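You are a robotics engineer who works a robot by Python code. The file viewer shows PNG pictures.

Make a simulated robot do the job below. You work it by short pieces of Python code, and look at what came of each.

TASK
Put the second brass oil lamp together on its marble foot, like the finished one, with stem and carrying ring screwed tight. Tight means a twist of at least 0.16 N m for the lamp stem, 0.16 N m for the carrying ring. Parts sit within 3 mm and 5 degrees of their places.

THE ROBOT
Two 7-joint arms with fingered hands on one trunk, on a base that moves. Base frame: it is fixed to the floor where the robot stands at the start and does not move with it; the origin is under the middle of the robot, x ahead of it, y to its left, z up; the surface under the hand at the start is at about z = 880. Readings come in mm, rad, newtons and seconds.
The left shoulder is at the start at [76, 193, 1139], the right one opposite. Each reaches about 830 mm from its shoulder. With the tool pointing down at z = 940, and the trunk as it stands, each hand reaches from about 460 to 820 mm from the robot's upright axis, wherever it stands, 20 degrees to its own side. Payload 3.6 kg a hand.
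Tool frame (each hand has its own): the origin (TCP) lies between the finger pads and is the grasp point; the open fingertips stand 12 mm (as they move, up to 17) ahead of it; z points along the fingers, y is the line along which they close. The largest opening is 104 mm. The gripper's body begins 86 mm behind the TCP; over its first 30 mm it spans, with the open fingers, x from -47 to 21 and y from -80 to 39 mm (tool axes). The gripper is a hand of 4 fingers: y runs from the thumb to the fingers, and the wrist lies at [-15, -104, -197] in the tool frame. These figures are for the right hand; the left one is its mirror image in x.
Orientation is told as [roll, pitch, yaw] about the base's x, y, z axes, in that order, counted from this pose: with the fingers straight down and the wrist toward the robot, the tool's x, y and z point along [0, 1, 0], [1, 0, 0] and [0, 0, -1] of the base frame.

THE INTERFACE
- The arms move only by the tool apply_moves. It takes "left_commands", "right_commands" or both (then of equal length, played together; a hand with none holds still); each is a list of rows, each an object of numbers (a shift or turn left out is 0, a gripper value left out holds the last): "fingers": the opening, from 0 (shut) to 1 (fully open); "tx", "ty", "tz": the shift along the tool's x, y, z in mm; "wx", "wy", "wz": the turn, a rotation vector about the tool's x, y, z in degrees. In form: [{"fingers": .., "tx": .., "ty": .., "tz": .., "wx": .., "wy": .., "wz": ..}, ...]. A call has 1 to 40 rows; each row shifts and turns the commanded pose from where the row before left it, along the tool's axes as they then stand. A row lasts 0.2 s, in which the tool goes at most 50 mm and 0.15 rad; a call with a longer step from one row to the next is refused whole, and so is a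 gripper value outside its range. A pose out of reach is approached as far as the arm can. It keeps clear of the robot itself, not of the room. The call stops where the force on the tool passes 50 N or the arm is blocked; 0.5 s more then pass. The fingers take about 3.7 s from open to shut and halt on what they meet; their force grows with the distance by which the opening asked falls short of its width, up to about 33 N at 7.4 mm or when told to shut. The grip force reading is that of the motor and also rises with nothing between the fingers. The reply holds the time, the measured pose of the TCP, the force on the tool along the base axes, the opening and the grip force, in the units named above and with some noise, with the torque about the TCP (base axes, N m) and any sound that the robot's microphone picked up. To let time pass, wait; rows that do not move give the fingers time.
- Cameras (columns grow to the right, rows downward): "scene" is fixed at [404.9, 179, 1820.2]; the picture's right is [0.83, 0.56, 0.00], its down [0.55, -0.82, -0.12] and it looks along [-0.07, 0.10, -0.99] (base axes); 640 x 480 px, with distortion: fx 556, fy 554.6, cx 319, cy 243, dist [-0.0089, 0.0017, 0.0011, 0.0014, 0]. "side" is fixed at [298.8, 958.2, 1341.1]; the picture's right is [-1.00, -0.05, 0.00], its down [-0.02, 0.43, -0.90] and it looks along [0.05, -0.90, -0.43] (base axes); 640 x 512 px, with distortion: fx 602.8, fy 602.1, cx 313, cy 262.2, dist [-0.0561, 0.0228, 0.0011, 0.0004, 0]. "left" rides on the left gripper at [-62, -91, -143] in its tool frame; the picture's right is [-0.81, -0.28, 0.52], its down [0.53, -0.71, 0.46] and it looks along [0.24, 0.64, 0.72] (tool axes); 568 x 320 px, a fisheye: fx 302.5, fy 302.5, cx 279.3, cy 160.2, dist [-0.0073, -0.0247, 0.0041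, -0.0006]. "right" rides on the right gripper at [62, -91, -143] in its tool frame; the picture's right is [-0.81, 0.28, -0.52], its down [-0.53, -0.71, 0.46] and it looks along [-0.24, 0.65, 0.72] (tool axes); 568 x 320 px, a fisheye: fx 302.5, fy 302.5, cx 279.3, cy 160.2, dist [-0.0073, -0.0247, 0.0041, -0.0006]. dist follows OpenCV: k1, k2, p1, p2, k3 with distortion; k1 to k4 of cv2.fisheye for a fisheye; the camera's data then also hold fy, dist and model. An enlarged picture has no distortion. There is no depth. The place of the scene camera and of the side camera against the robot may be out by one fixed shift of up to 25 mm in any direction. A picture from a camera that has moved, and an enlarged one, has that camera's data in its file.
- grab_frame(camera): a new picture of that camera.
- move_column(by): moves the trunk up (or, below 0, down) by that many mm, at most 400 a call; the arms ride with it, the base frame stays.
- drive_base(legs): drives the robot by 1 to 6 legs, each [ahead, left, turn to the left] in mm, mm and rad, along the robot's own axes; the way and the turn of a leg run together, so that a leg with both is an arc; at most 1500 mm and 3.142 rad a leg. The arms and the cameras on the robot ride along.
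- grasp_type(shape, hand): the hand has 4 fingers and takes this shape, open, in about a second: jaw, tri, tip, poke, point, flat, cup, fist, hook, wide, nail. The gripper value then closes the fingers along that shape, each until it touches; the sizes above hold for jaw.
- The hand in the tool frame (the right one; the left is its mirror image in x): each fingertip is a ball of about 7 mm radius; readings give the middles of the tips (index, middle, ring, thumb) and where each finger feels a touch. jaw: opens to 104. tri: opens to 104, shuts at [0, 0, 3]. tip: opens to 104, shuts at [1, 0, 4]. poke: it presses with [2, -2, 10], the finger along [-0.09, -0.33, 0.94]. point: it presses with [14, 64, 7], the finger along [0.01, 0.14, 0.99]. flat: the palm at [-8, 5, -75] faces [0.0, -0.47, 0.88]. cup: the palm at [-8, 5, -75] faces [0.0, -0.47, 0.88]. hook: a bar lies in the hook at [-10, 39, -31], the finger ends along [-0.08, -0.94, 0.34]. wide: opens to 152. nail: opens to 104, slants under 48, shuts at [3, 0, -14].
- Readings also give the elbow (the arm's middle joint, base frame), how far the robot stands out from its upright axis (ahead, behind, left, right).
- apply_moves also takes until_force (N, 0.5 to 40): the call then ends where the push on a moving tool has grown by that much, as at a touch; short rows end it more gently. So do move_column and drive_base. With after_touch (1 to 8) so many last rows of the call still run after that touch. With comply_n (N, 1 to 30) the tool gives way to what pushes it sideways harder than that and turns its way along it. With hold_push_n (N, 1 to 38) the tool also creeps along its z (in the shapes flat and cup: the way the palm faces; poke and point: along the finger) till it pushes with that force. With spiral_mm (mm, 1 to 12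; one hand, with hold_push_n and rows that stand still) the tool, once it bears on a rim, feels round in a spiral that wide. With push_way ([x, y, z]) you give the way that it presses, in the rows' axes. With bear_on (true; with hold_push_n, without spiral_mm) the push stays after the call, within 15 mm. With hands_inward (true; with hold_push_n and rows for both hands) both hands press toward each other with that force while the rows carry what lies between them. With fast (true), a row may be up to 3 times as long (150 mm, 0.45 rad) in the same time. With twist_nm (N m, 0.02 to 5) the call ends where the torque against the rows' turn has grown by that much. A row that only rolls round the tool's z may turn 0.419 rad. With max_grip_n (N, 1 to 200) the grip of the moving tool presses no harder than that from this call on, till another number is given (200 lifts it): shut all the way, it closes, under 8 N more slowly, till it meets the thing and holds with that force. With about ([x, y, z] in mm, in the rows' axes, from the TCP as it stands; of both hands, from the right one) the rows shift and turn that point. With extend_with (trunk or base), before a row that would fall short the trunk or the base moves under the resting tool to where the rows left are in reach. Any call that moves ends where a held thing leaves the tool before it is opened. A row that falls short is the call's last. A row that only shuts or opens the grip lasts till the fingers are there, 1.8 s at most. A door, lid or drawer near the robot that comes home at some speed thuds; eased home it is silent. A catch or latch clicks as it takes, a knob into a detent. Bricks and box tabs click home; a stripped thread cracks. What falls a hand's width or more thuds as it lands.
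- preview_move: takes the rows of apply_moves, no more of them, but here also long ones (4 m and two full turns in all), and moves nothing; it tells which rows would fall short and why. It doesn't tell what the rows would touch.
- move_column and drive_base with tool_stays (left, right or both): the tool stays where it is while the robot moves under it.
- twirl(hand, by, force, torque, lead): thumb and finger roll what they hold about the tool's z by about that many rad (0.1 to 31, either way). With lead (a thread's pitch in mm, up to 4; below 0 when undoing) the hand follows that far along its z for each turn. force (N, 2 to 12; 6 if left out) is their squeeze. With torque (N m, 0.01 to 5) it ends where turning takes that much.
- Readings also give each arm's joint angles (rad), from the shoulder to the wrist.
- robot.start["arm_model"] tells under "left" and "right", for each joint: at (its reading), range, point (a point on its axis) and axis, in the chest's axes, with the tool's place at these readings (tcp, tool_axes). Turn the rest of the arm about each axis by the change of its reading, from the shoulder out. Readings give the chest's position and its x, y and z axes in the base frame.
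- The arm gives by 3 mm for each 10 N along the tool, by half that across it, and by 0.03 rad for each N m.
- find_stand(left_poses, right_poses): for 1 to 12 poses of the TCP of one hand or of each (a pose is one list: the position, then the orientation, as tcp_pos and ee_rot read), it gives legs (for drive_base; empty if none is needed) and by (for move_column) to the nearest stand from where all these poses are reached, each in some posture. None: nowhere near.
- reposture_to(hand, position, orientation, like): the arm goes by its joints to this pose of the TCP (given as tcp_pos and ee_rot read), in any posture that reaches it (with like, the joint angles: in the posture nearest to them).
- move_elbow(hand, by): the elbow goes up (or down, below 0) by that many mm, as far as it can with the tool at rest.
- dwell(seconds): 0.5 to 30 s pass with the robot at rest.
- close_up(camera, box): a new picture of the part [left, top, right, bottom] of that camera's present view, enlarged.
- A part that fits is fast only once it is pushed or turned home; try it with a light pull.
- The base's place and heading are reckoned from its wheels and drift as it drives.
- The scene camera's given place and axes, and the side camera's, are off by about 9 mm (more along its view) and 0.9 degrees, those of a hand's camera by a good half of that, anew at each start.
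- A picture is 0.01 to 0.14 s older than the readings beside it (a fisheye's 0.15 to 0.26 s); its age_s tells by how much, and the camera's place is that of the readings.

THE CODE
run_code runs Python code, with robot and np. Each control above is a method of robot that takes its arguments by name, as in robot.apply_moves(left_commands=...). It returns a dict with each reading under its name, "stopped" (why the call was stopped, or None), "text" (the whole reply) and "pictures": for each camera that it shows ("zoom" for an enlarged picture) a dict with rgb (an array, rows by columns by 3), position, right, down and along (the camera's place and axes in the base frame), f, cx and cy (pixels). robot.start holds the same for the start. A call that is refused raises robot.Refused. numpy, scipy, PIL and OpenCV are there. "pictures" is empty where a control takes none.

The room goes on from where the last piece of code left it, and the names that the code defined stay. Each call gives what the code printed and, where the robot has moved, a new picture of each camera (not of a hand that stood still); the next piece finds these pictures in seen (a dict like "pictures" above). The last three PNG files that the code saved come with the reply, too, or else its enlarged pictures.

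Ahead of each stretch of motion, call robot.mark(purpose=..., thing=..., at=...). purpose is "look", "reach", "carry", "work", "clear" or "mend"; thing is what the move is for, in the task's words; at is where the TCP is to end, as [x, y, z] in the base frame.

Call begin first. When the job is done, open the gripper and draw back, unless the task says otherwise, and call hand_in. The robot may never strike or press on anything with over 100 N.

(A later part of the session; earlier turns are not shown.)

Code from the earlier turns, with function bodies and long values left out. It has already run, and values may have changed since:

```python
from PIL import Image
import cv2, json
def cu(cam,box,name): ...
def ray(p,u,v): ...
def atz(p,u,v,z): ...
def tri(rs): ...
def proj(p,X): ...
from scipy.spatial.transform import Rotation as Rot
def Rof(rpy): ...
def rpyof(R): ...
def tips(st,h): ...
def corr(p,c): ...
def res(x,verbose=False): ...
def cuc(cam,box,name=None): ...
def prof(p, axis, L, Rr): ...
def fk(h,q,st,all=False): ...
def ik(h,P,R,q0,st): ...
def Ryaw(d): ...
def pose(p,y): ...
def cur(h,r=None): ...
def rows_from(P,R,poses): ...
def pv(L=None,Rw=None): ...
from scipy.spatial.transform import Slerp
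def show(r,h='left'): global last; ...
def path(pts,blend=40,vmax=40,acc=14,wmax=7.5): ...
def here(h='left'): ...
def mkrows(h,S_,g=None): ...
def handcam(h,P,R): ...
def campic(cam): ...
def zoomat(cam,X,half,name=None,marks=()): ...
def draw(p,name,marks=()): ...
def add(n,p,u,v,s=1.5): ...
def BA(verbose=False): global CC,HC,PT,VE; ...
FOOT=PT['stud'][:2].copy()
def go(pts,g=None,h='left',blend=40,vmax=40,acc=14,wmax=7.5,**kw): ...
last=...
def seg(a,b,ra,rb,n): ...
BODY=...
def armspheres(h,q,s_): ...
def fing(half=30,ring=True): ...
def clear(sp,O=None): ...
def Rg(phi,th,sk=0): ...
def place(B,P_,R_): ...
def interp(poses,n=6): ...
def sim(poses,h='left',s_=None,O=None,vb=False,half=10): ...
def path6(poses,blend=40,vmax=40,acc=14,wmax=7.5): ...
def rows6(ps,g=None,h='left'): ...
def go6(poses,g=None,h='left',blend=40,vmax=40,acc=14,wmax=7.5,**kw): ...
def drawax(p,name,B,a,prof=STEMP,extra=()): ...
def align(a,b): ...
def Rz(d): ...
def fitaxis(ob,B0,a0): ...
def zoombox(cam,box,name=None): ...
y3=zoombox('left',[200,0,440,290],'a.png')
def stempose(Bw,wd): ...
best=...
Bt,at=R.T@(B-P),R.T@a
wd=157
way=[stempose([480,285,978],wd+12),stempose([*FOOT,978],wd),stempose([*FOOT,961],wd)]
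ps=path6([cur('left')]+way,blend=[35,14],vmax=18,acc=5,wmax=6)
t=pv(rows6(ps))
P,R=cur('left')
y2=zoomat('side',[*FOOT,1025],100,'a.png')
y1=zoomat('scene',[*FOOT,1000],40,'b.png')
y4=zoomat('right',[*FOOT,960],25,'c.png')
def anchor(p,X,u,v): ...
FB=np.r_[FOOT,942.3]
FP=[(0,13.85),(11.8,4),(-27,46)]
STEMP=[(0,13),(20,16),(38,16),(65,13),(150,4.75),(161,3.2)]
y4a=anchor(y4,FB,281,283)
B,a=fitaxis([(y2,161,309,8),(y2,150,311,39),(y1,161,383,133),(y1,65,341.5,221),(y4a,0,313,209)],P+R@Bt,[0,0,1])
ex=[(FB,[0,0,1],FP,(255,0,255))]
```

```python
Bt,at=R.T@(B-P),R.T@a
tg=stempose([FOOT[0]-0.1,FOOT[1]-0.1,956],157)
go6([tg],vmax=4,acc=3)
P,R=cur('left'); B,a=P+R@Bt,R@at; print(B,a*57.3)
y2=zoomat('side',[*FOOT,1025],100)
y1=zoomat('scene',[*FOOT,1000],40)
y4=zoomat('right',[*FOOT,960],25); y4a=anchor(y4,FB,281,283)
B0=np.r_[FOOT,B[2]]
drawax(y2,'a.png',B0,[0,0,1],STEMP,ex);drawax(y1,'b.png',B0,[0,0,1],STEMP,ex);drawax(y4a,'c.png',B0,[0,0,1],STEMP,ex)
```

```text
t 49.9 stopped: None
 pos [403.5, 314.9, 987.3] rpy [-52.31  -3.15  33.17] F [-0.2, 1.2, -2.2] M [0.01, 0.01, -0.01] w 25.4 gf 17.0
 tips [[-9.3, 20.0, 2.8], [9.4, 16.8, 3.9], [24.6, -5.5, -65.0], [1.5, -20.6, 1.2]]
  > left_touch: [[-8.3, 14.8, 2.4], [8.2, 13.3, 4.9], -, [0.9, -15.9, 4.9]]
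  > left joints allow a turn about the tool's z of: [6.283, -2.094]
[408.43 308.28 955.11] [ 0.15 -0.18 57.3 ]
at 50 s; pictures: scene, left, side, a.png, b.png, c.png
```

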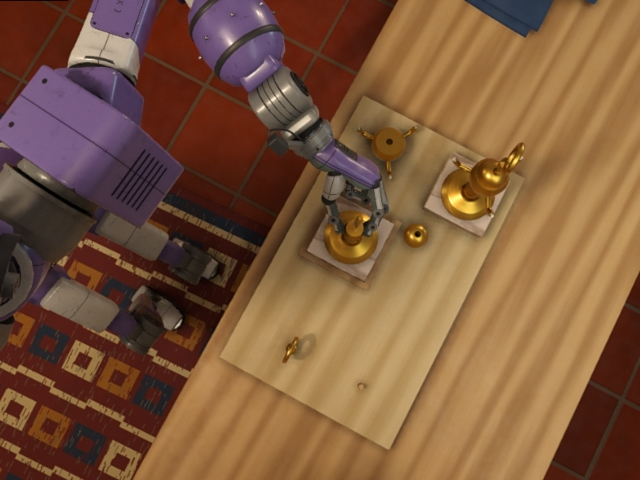

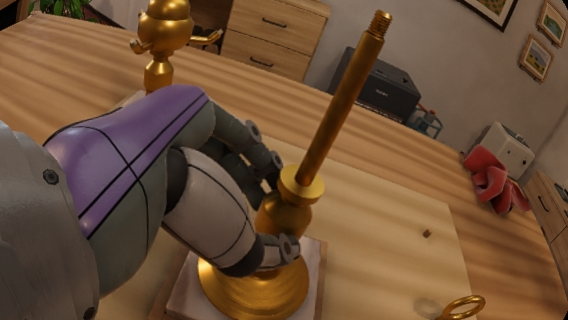

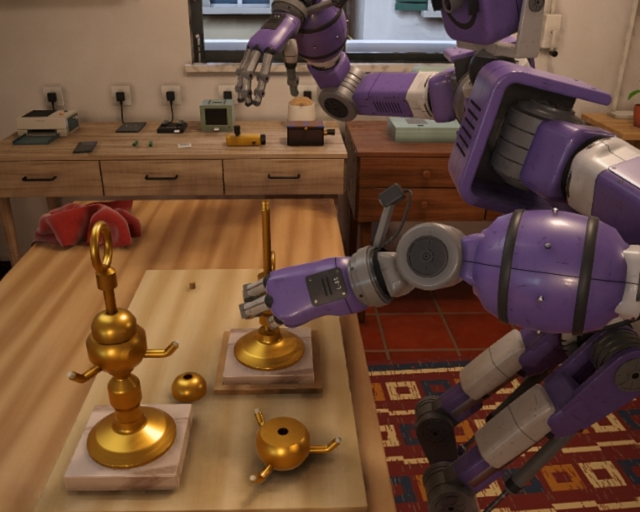

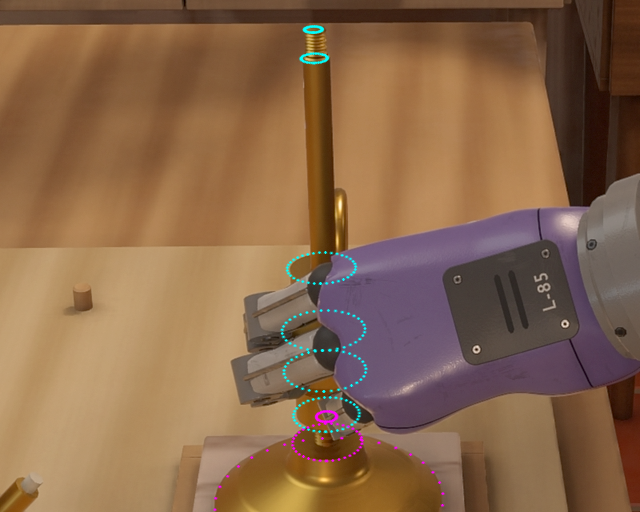

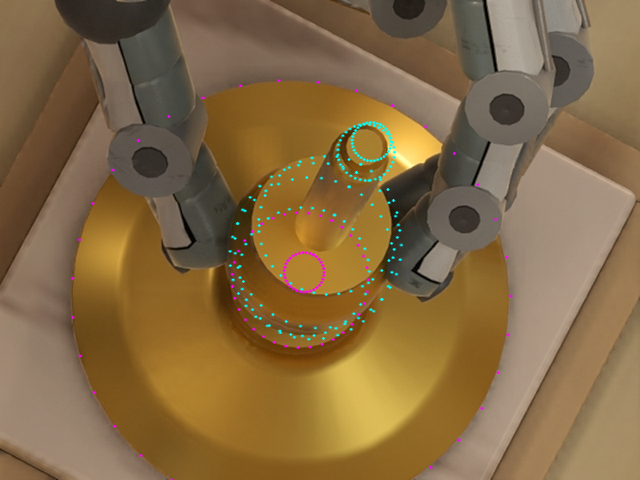

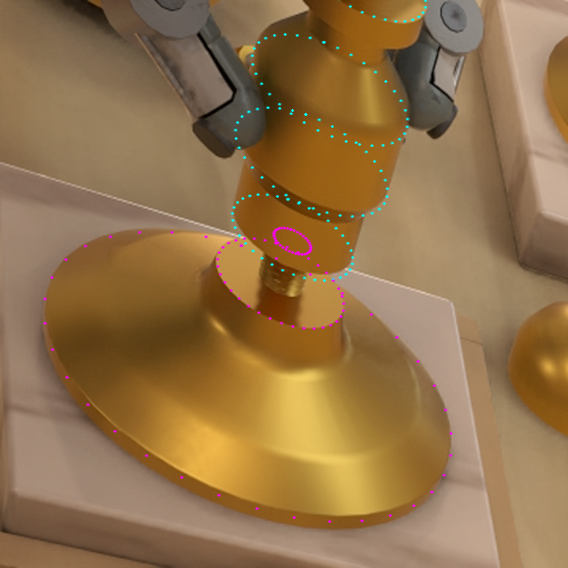

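```python
P,R=cur('left'); Bt=R.T@(np.r_[FOOT-[0.2,0],956.2]-P); at=R.T@np.array([-0.003,0,1])
ps=[(P+[0.1,0,-1.0*(i+1)],R) for i in range(14)]
show(robot.apply_moves(left_commands=rows6(ps),until_force=4))
def checkstem(z=None):
    global y1,y2,y4a
    P,R=cur('left'); B,a=P+R@Bt,R@at; print('pred',B,a*57.3)
    y2=zoombox('side',[170,180,370,340]);y1=zoomat('scene',[*FOOT,1000],40)
    y4=zoomat('right',[*FOOT,960],25); y4a=anchor(y4,FB,281,283)
    B0=np.r_[FOOT,z or B[2]]
    drawax(y2,'a.png',B0,[0,0,1],STEMP,ex);drawax(y1,'b.png',B0,[0,0,1],STEMP,ex);drawax(y4a,'c.png',B0,[0,0,1],STEMP,ex)
checkstem()
```

```text
t 52.4 stopped: stopped in row 10 (left hand): the force on the tool changed by as much as was asked; the commanded pose now lies on the row's line, as far along as the tool got
 pos [403.7, 315.9, 980.9] rpy [-52.31  -3.04  33.29] F [-0.7, 1.2, -1.4] M [-0.03, 0.08, 0.0] w 25.0 gf 17.2
 tips [[-9.3, 20.0, 2.8], [7.2, 18.3, 4.2], [24.6, -5.5, -65.0], [0.3, -21.2, 3.5]]
  > left_touch: [[-7.7, 15.3, 3.4], [7.3, 14.0, 4.5], -, [0.2, -16.1, 3.7]]
  > left joints allow a turn about the tool's z of: [6.283, -2.094]
  > stopped in row 10 (left hand): the force on the tool changed by as much as was asked; the commanded pose now lies on the row's line, as far along as the tool got
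pred [408.35 309.78 949.8 ] [-0.08  0.06 57.3 ]
at 52 s; pictures: scene, left, side, a.png, b.png, c.png
```

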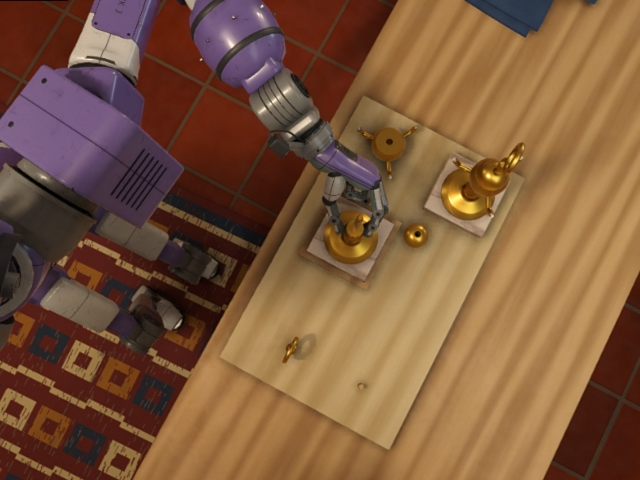

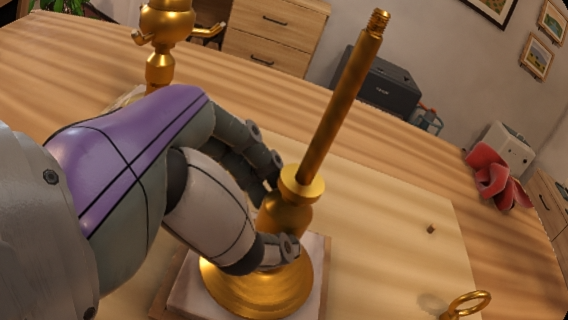

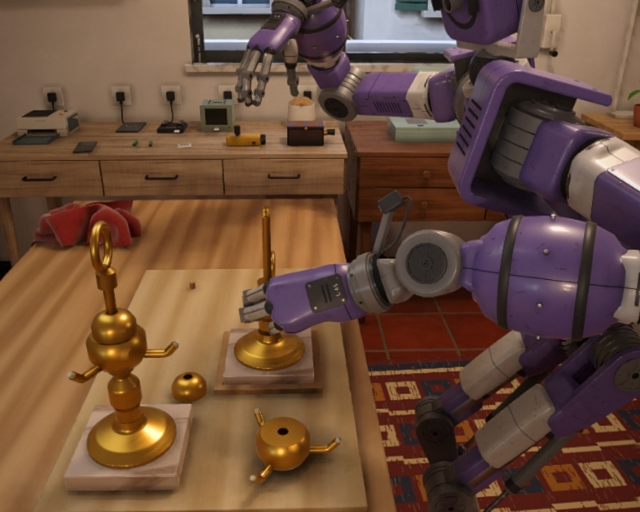

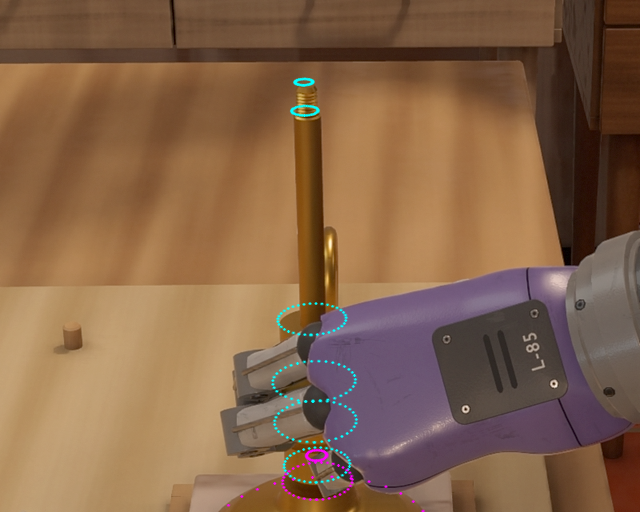

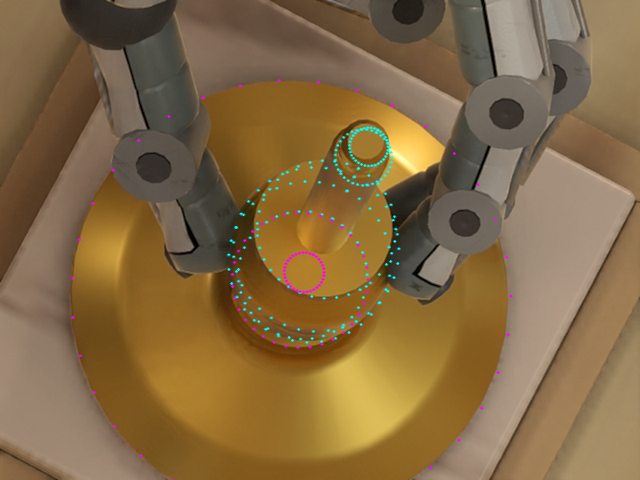

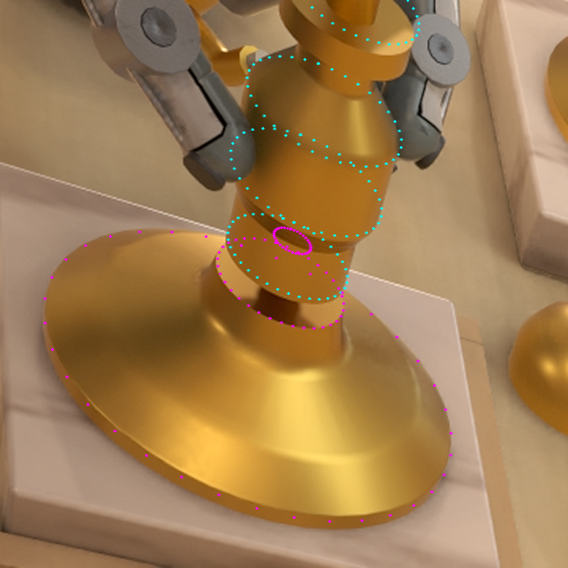

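```python
def gray(p): return cv2.cvtColor(p['rgb'],cv2.COLOR_RGB2GRAY).astype(np.float32)
def track(ref,box,new,m=None):
    x0,y0,x1,y1_=box; t=ref['rgb'][y0:y1_,x0:x1].astype(np.float32)
    r=cv2.matchTemplate(new['rgb'].astype(np.float32),t,cv2.TM_CCOEFF_NORMED); _,mx,_,(x,y)=cv2.minMaxLoc(r)
    def sub(a,b,c): return 0.5*(a-c)/(a-2*b+c)
    dx=sub(*r[y,x-1:x+2]) if 0<x<r.shape[1]-1 else 0; dy=sub(*r[y-1:y+2,x]) if 0<y<r.shape[0]-1 else 0
    return np.array([x+dx-x0,y+dy-y0]),mx
SBOX=[215,170,322,255]; CBOX=[320,185,400,245]
refS=zoombox('side',SBOX); refC=zoombox('scene',CBOX)
P,R=cur('left'); axp=P+R@Bt; axp[:2]=(axp[:2]+FOOT)/2
def turnposes(P,R,axp,deg,dz,step=4.5):
    n=int(np.ceil(abs(deg)/step)); c=np.r_[axp[:2],P[2]]
    return [(c+Rz(deg*(i+1)/n)@(P-c)+[0,0,dz*min(1,(i+1)/3)],Rz(deg*(i+1)/n)@R) for i in range(n)]
ps=turnposes(P,R,axp,-55,-1.8)
o,q=sim(ps,half=22);print(o.min(0))
robot.mark(purpose='work',thing='lamp stem',at=list(map(float,ps[-1][0])))
show(robot.apply_moves(left_commands=rows6(ps),twist_nm=0.2))
checkstem(948.5)
nS=zoombox('side',SBOX); nC=zoombox('scene',CBOX)
Image.fromarray(np.hstack([refS['rgb'],nS['rgb']])).save('a.png')
```

```text
[  0.    48.22  75.38 991.36]
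t 55.4 stopped: None
 pos [410.3, 316.0, 979.7] rpy [-52.43  -3.38 -21.49] F [-3.6, -1.0, -1.5] M [-0.01, 0.03, -0.01] w 23.4 gf 16.7
 tips [[-7.7, 18.8, 4.4], [7.8, 17.4, 2.7], [24.6, -5.5, -65.0], [1.4, -22.1, 2.7]]
  > left_touch: [[-8.0, 15.0, 2.5], [6.7, 12.9, 5.2], -, [0.4, -16.5, 3.7]]
  > left joints allow a turn about the tool's z of: [0.175, -3.142]
pred [408.13 308.54 948.62] [-0.27  0.33 57.3 ]
at 55 s; pictures: scene, left, side, b.png, c.png, a.png
```

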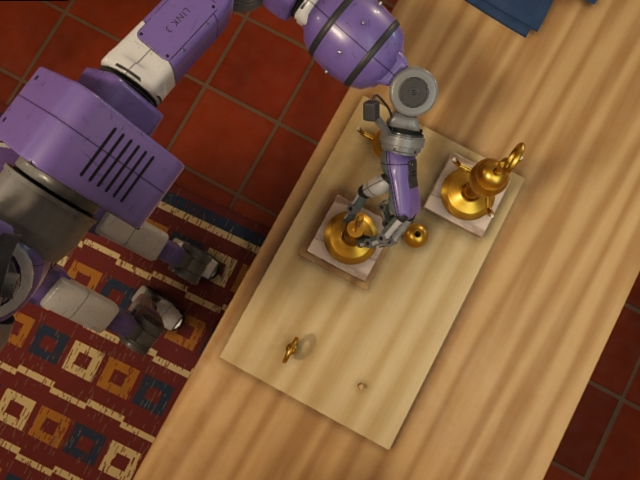

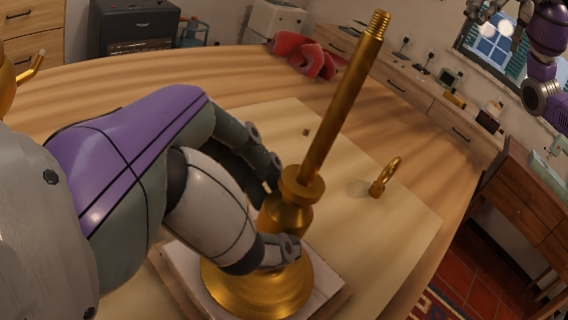

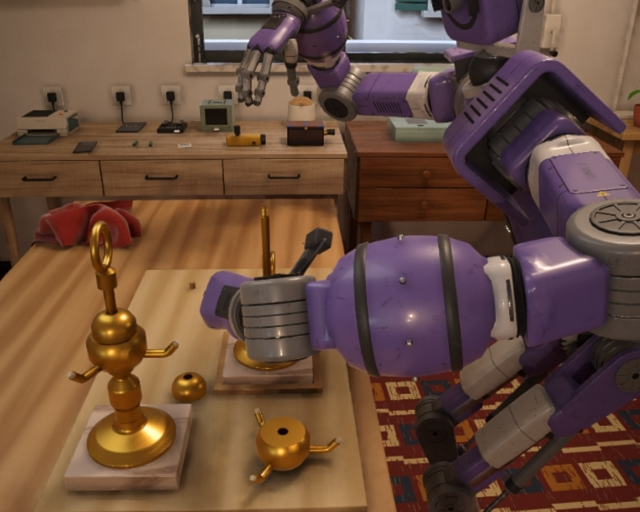

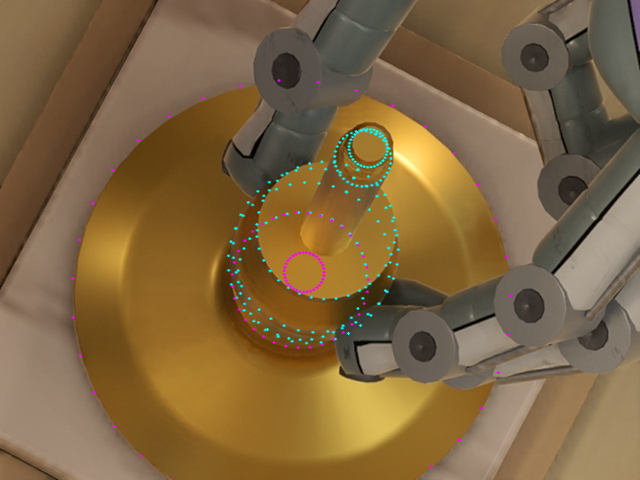

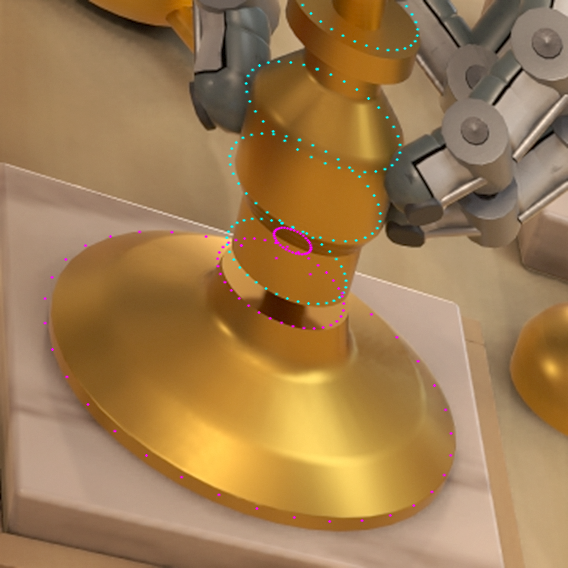

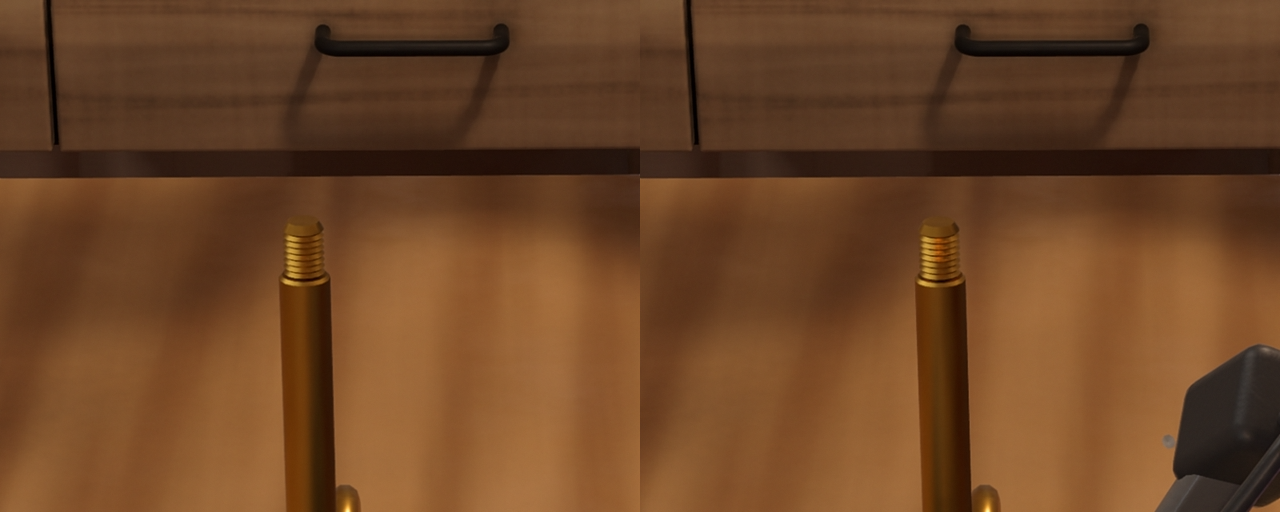

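```python
print(track(refS,(272,210,338,310),nS))
P,R=cur('left')
robot.mark(purpose='reach',thing='lamp stem',at=[*FOOT,1090])
RT=Ryaw(-20); sl=Slerp([0,1],Rot.from_matrix([R,RT]))
ps=path6([(P,R),(P+[0,0,70],sl(0.15).as_matrix()),(np.r_[FOOT+[0.9,1],1112],RT)],blend=25,vmax=20,acc=8,wmax=8)
o,q=sim(ps,half=32);print(o.min(0))
ROD=np.array(seg([*FOOT,1015],[*FOOT,1106],5,5,15))
print([round(clear(place(BODY,p,r),ROD)[0]) for p,r in ps])
show(robot.apply_moves(left_commands=[{'fingers':0.55},{}]))
nS2=zoombox('side',SBOX); d,c=track(refS,(272,210,338,310),nS2); print(d,c)
if np.abs(d).max()<20 and last['left_gripper_width']>45:
    show(robot.apply_moves(left_commands=rows6(ps)))
    show(robot.grasp_type(shape='tip',hand='left'))
T=tips(last,'left'); mk=[(T[0],7),(T[3],7),([*FOOT,1109.3],-3.2)]
z1=zoomat('side',[*FOOT,1115],75,'a.png',mk)
z2=zoomat('left',[*FOOT,1100],80,'b.png',mk)
z3=zoombox('side',[215,285,322,370],'c.png')
```

```text
(array([-4.45,  1.14], dtype=float32), 0.957422137260437)
[  0.    49.9   82.34 998.25]
[50, 49, 46, 43, 38, 39, 41, 45, 52, 58, 60]
t 58.0 stopped: None
 pos [410.3, 316.1, 979.8] rpy [-52.48  -3.44 -21.31] F [0.4, 0.8, 0.4] M [0.01, 0.02, 0.02] w 57.0 gf 0.0
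 tips [[-9.0, 35.9, 4.0], [8.1, 35.5, 4.0], [24.9, -6.8, -55.6], [-0.1, -36.4, 2.7]]
  > left_mean force: [-0.19, 0.12, -0.02]
  > left joints allow a turn about the tool's z of: [0.175, -3.142]
[-4.27  1.11] 0.9699078798294067
t 60.6 stopped: None
 pos [410.0, 308.8, 1110.3] rpy [  0.17   0.4  -20.23] F [-0.5, 0.2, -0.6] M [-0.02, -0.03, 0.0] w 57.0 gf 0.1
 tips [[-9.0, 35.9, 4.0], [8.1, 35.5, 4.0], [24.9, -6.8, -55.6], [-0.1, -36.4, 2.7]]
  > left joints allow a turn about the tool's z of: [3.142, -2.793]
t 61.5 stopped: None
 pos [409.9, 308.7, 1110.3] rpy [  0.29   0.57 -20.34] F [0.4, -0.5, -0.6] M [-0.04, 0.02, -0.01] w 90.8 gf 0.0
 tips [[-0.9, 58.0, 1.2], [8.9, -3.7, -43.0], [24.9, -6.8, -55.6], [0.0, -59.0, 1.9]]
at 62 s; pictures: scene, left, side, a.png, b.png, c.png
```

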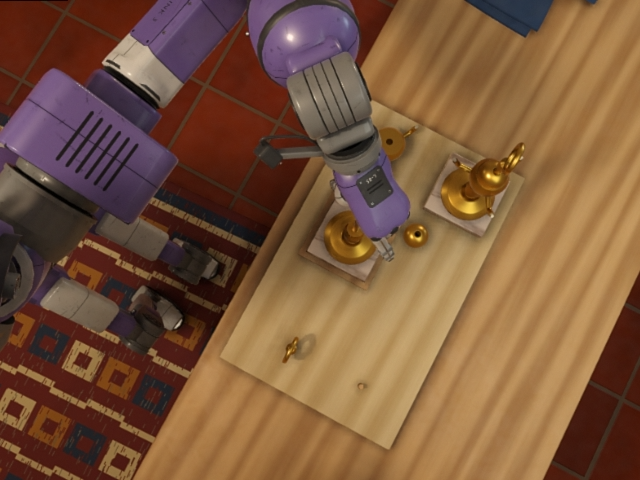

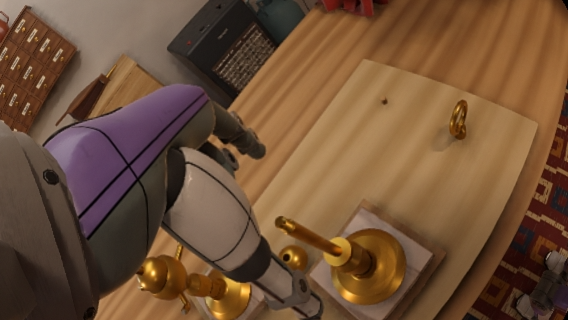

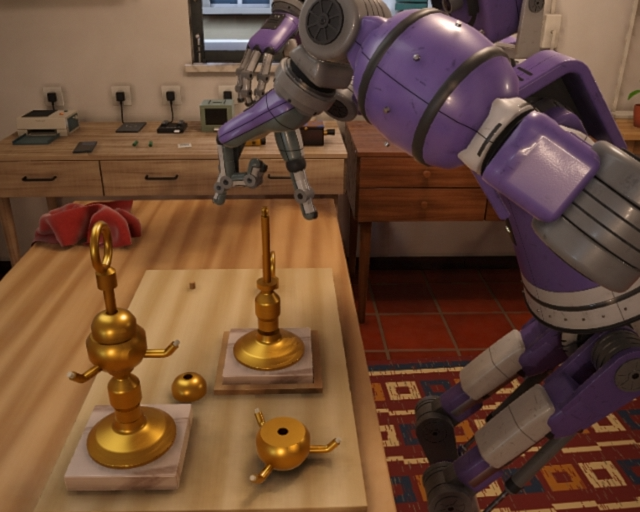

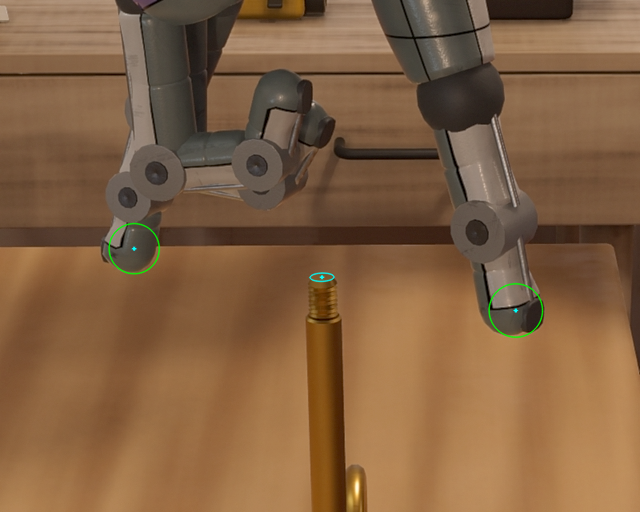

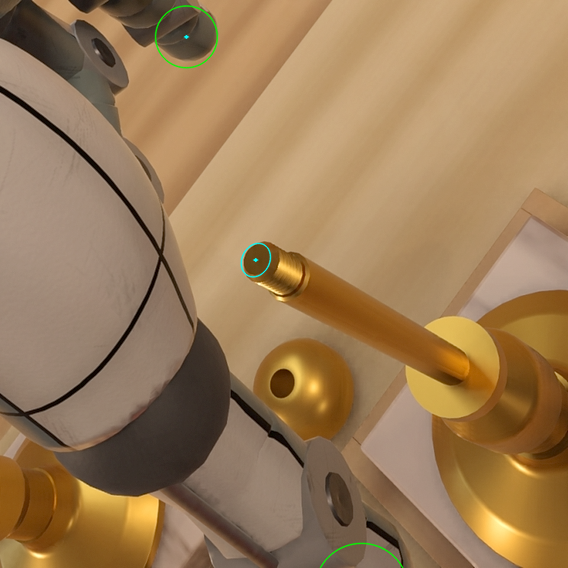

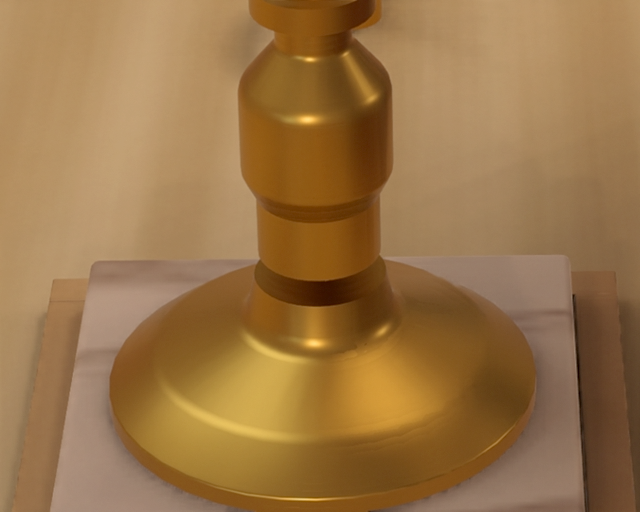

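```python
go6([(np.array([408.7,309.6,1092.5]),Ryaw(-20))],g=0.3,vmax=5,acc=4,max_grip_n=200)
robot.mark(purpose='work',thing='lamp stem',at=[408.7,309.6,1087])
show(robot.twirl(hand='left',by=9,force=6,lead=1.5))
nS2=zoombox('side',SBOX,'a.png')
z2=zoomat('left',[*FOOT,1090],80,'b.png')
z3b=zoombox('side',[215,285,322,370],'c.png'); print(track(z3,(235,0,395,215),z3b),track(z3,(235,30,395,215),z3b))
```

```text
t 65.5 stopped: None
 pos [410.2, 310.8, 1093.5] rpy [ -0.06   0.17 -19.77] F [0.4, -0.2, -0.3] M [0.01, -0.01, 0.0] w 32.5 gf 0.0
 tips [[-0.7, 18.0, 2.7], [8.1, -4.0, -46.9], [24.9, -6.8, -55.6], [0.2, -25.7, 3.0]]
  > left joints allow a turn about the tool's z of: [3.142, -2.793]
t 106.6 stopped: None
 pos [410.1, 310.7, 1095.2] rpy [ -0.06   0.17 -19.77] F [0.3, 0.9, -0.7] M [-0.01, 0.0, 0.01] w 12.2 gf 0.1
 tips [[-2.0, 12.3, 4.4], [8.5, -3.3, -48.9], [25.2, -6.2, -56.5], [0.1, -17.8, 3.3]]
  > left_mean force: [-0.07, -0.19, 0.13]
  > fingers rolled: 9.006
  > strokes: 19
(array([-0.44,  0.64], dtype=float32), 0.9938990473747253) (array([-0.43,  0.68], dtype=float32), 0.9940537214279175)
at 107 s; pictures: scene, left, side, a.png, b.png, c.png
```

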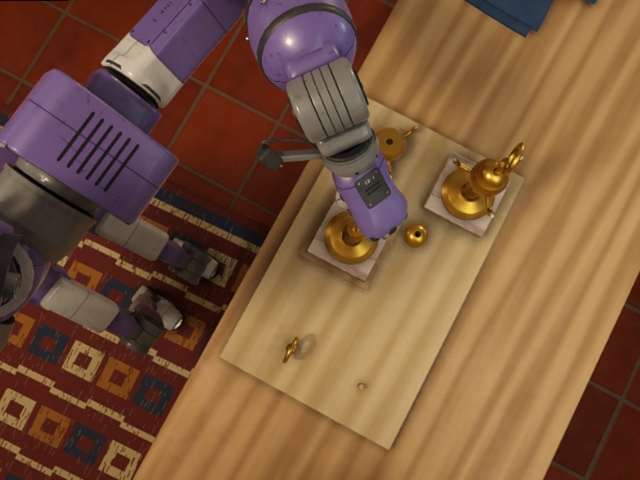

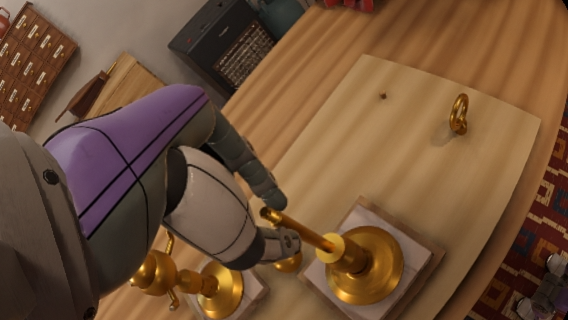

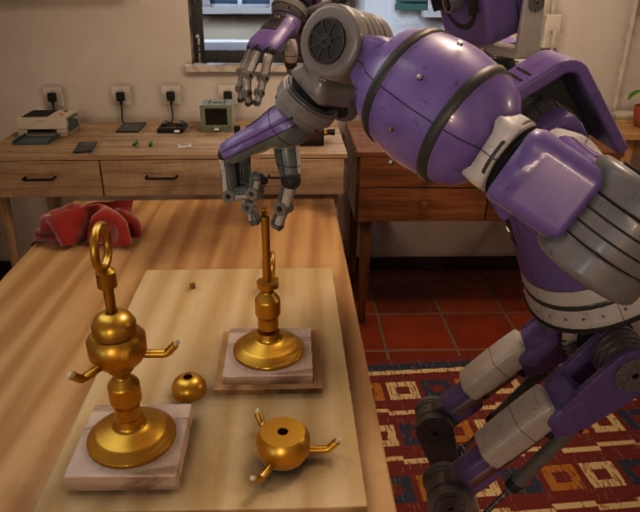

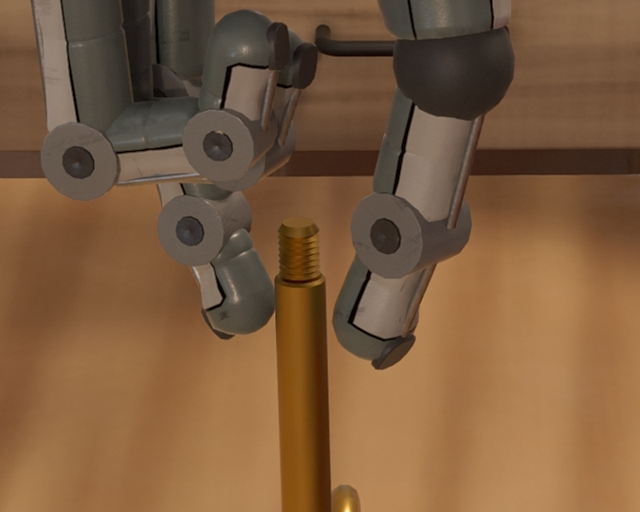

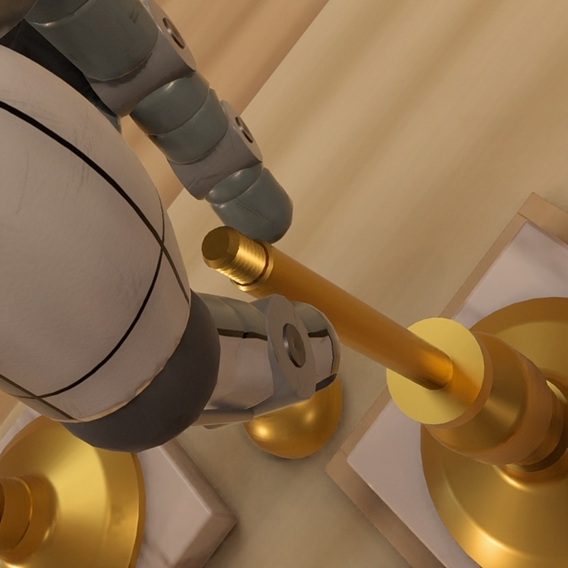

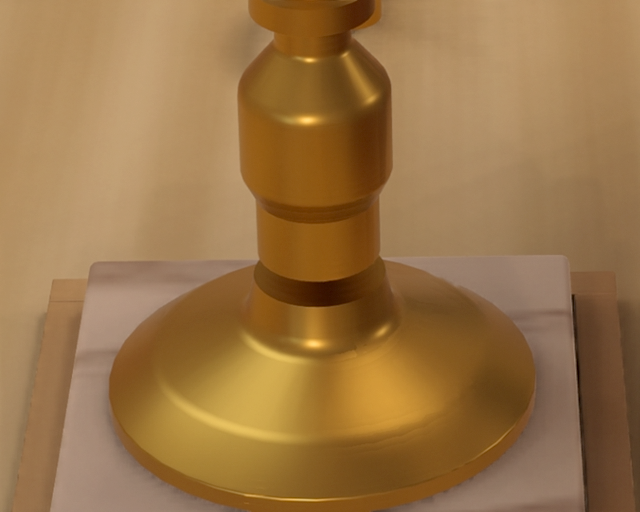

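```python
def rollrows(deg,step=22,dz=0,g=None,ease=True):
    n=1
    while True:
        v=np.array([min(step,step*(i+1)/2.5,step*(n-i)/2.5) if ease else step for i in range(n)])
        if v.sum()>=abs(deg): break
        n+=1
    v=v*deg/v.sum(); rows=[{'wz':float(x)} for x in v]
    if g is not None:
        for r_ in rows: r_['fingers']=g
    return rows
P,R=cur('left')
o,q=sim([(P,Ryaw(y)) for y in list(range(-20,111,15))+list(range(110,-166,-15))]);print(o.min(0),o.max(0))
t=pv(rollrows(-130)+rollrows(270));print(t)
if t.startswith('every'):
    robot.mark(purpose='work',thing='lamp stem',at=[408.5,309,1088])
    show(robot.grasp_type(shape='tri',hand='left'))
    rows=rows6([(np.array([408.7,309.2,1085.]),Ryaw(-13))],0.33)+rollrows(-123,g=0.33)
    show(robot.apply_moves(left_commands=rows))
T=tips(last,'left'); mk=[(T[0],7),(T[1],7),(T[3],7),([*FOOT,1109],-3.2)]
z1=zoomat('side',[*FOOT,1100],60,'a.png',mk)
z2=zoombox('left',[200,130,340,270]);draw(z2,'b.png',mk)
```

```text
[   0.    104.51  133.24 1106.91] [   0.    155.73  160.51 1106.91]
every row is in reach
t 107.5 stopped: None
 pos [410.1, 310.6, 1095.3] rpy [ -0.17   0.06 -19.82] F [-0.3, -0.1, -0.3] M [0.03, 0.03, 0.01] w 96.7 gf 0.2
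 tips [[-7.7, 52.9, 5.6], [8.9, 55.5, 3.9], [24.8, -7.1, -54.8], [-0.4, -58.3, 2.2]]
t 110.1 stopped: None
 pos [408.9, 307.7, 1084.4] rpy [ -0.29   0.11 110.24] F [-0.1, -1.1, -0.1] M [-0.04, -0.03, 0.04] w 33.4 gf 0.1
 tips [[-9.1, 24.4, 3.7], [8.3, 24.1, 4.0], [24.8, -7.1, -54.8], [-0.3, -24.8, 3.0]]
  > left joints allow a turn about the tool's z of: [5.585, -0.524]
at 110 s; pictures: scene, left, side, a.png, b.png
```

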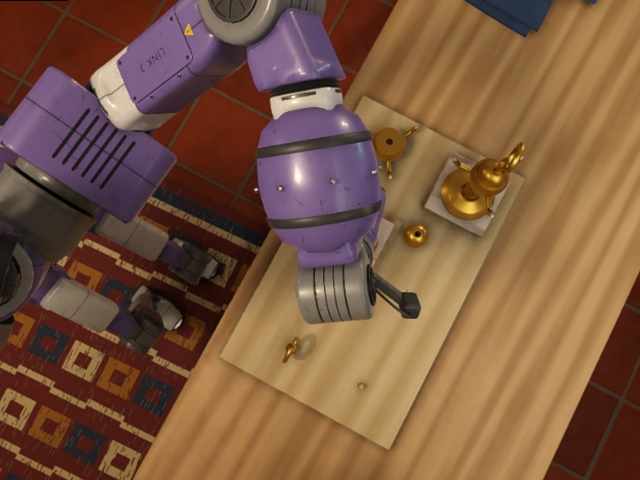

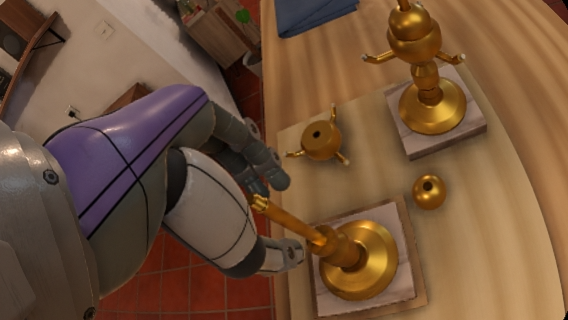

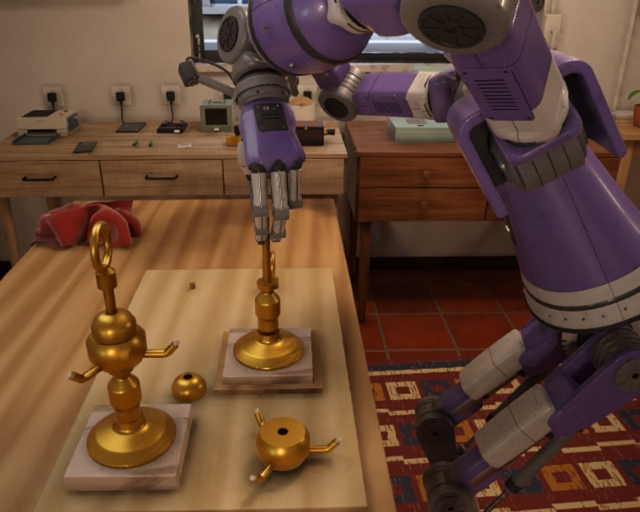

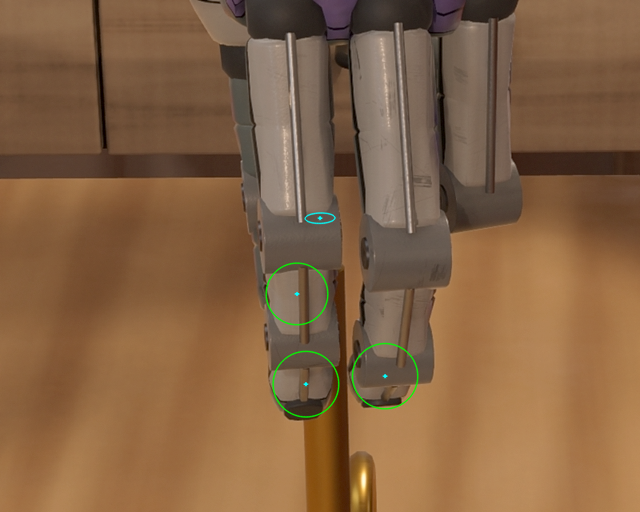

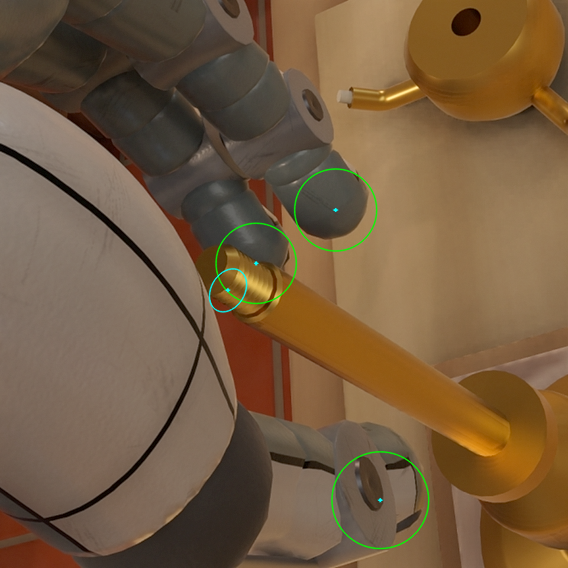

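```python
show(robot.apply_moves(left_commands=[{'fingers':0},{},{},{}],max_grip_n=20))
z2=zoombox('left',[200,130,340,270],'b.png')
def gap(name='c.png'):
    z=zoombox('side',[215,285,322,370],name); a,c1=track(z3,(235,30,395,215),z); b,c2=track(z3,(100,400,545,508),z)
    g=5.6-(a[1]-b[1])/4.25; print('gap %.2f'%g,a,b,round(c1,2),round(c2,2)); return g
if last['left_gripper_force']>8:
    show(robot.apply_moves(left_commands=rollrows(270,step=18),twist_nm=0.18))
    gap()
z2=zoombox('left',[200,130,340,270],'a.png')
```

```text
t 112.4 stopped: None
 pos [408.9, 307.5, 1084.0] rpy [ -0.06   0.06 109.95] F [-0.4, -1.9, 0.6] M [0.01, 0.11, -0.04] w 0.0 gf 14.7
 tips [[-9.2, -1.0, 2.3], [8.8, 8.7, 4.8], [25.1, -6.9, -61.7], [-0.8, -7.2, 1.6]]
  > left_mean force: [0.09, -0.17, 0.0]
  > left_touch: [[-3.4, 4.1, -12.0], [5.6, 5.6, 7.3], -, [-0.8, -1.8, 2.5]]
  > left joints allow a turn about the tool's z of: [5.585, -0.524]
t 116.2 stopped: None
 pos [409.2, 309.3, 1084.1] rpy [   0.23    0.8  -159.91] F [2.5, 2.8, 0.1] M [-0.03, -0.01, -0.03] w 0.0 gf 19.7
 tips [[-10.8, -1.2, 3.3], [10.9, -1.5, -1.4], [24.1, -4.5, -65.6], [-0.9, -0.9, 1.1]]
  > left_touch: [[-5.3, 10.1, -20.4], [3.6, 12.7, -8.1], -, -]
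  > left joints allow a turn about the tool's z of: [0.873, -5.236]
gap 5.50 [ 18.65 -17.52] [  5.31 -17.94] 0.94 0.91
at 116 s; pictures: scene, left, side, b.png, c.png, a.png
```

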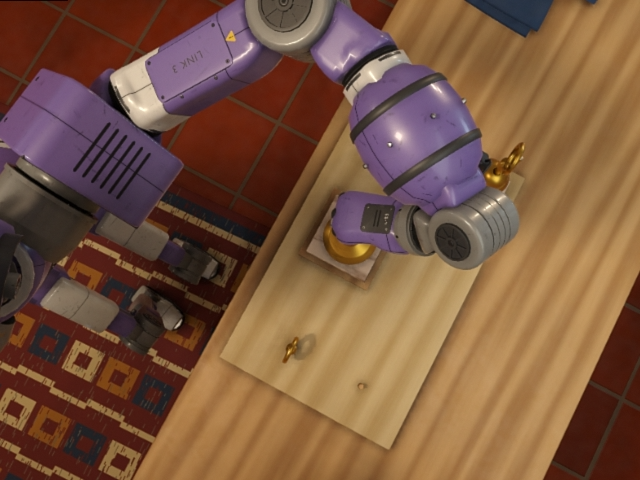

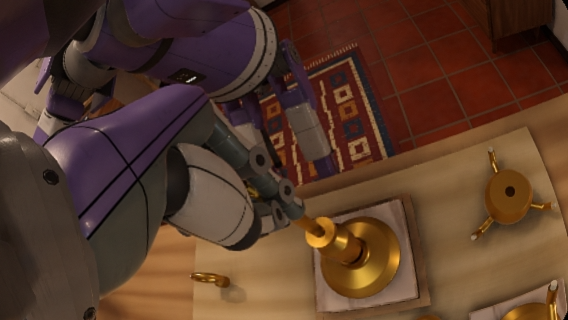

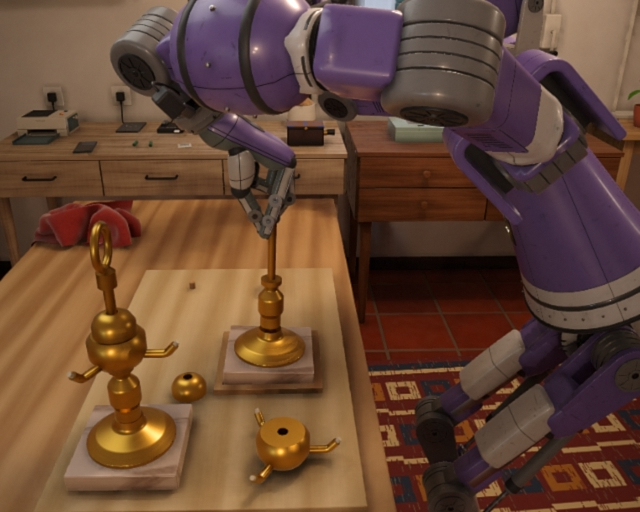

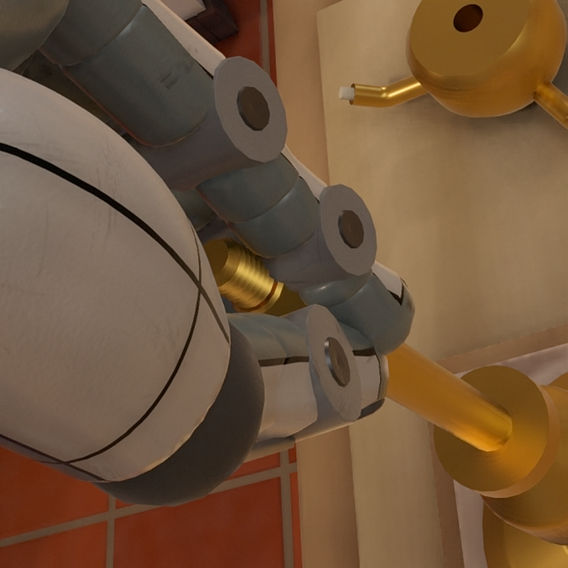

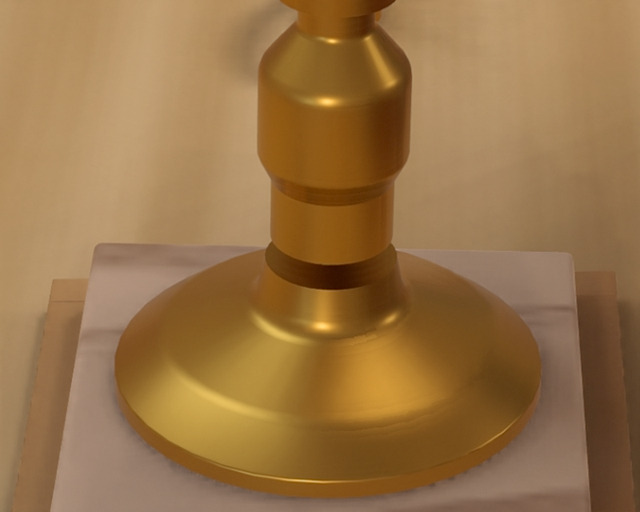

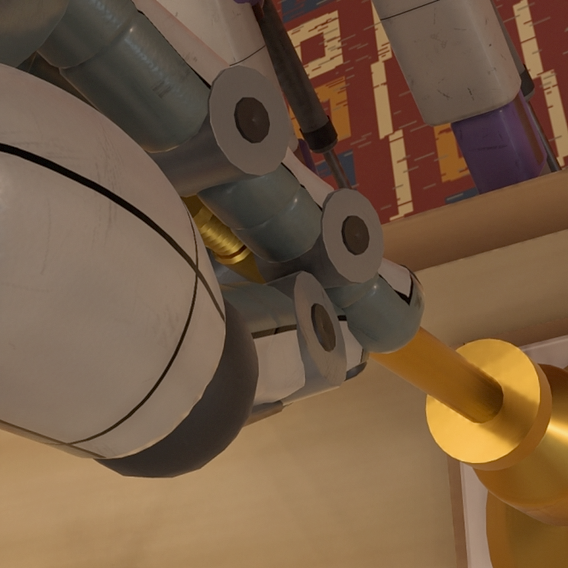

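```python
robot.mark(purpose='mend',thing='lamp stem',at=list(map(float,cur('left')[0])))
show(robot.apply_moves(left_commands=[{'fingers':0.45},{}]))
gap()
z2=zoombox('left',[220,150,420,320],'a.png')
y4=zoomat('right',[*FOOT,960],25,'b.png')
```

```text
t 117.9 stopped: None
 pos [410.6, 311.7, 1083.0] rpy [   0.46    0.74 -159.86] F [-0.7, -0.3, -0.3] M [0.01, -0.02, -0.02] w 47.5 gf 0.1
 tips [[-8.8, 29.6, 3.9], [8.9, 30.5, 4.0], [25.2, -8.0, -54.8], [-0.9, -31.5, 2.1]]
  > left_mean force: [1.04, 1.2, -0.22]
  > left joints allow a turn about the tool's z of: [0.873, -5.236]
gap 5.39 [ 4.02 -0.17] [ 3.59 -1.07] 0.99 0.98
at 118 s; pictures: scene, left, side, c.png, a.png, b.png
```

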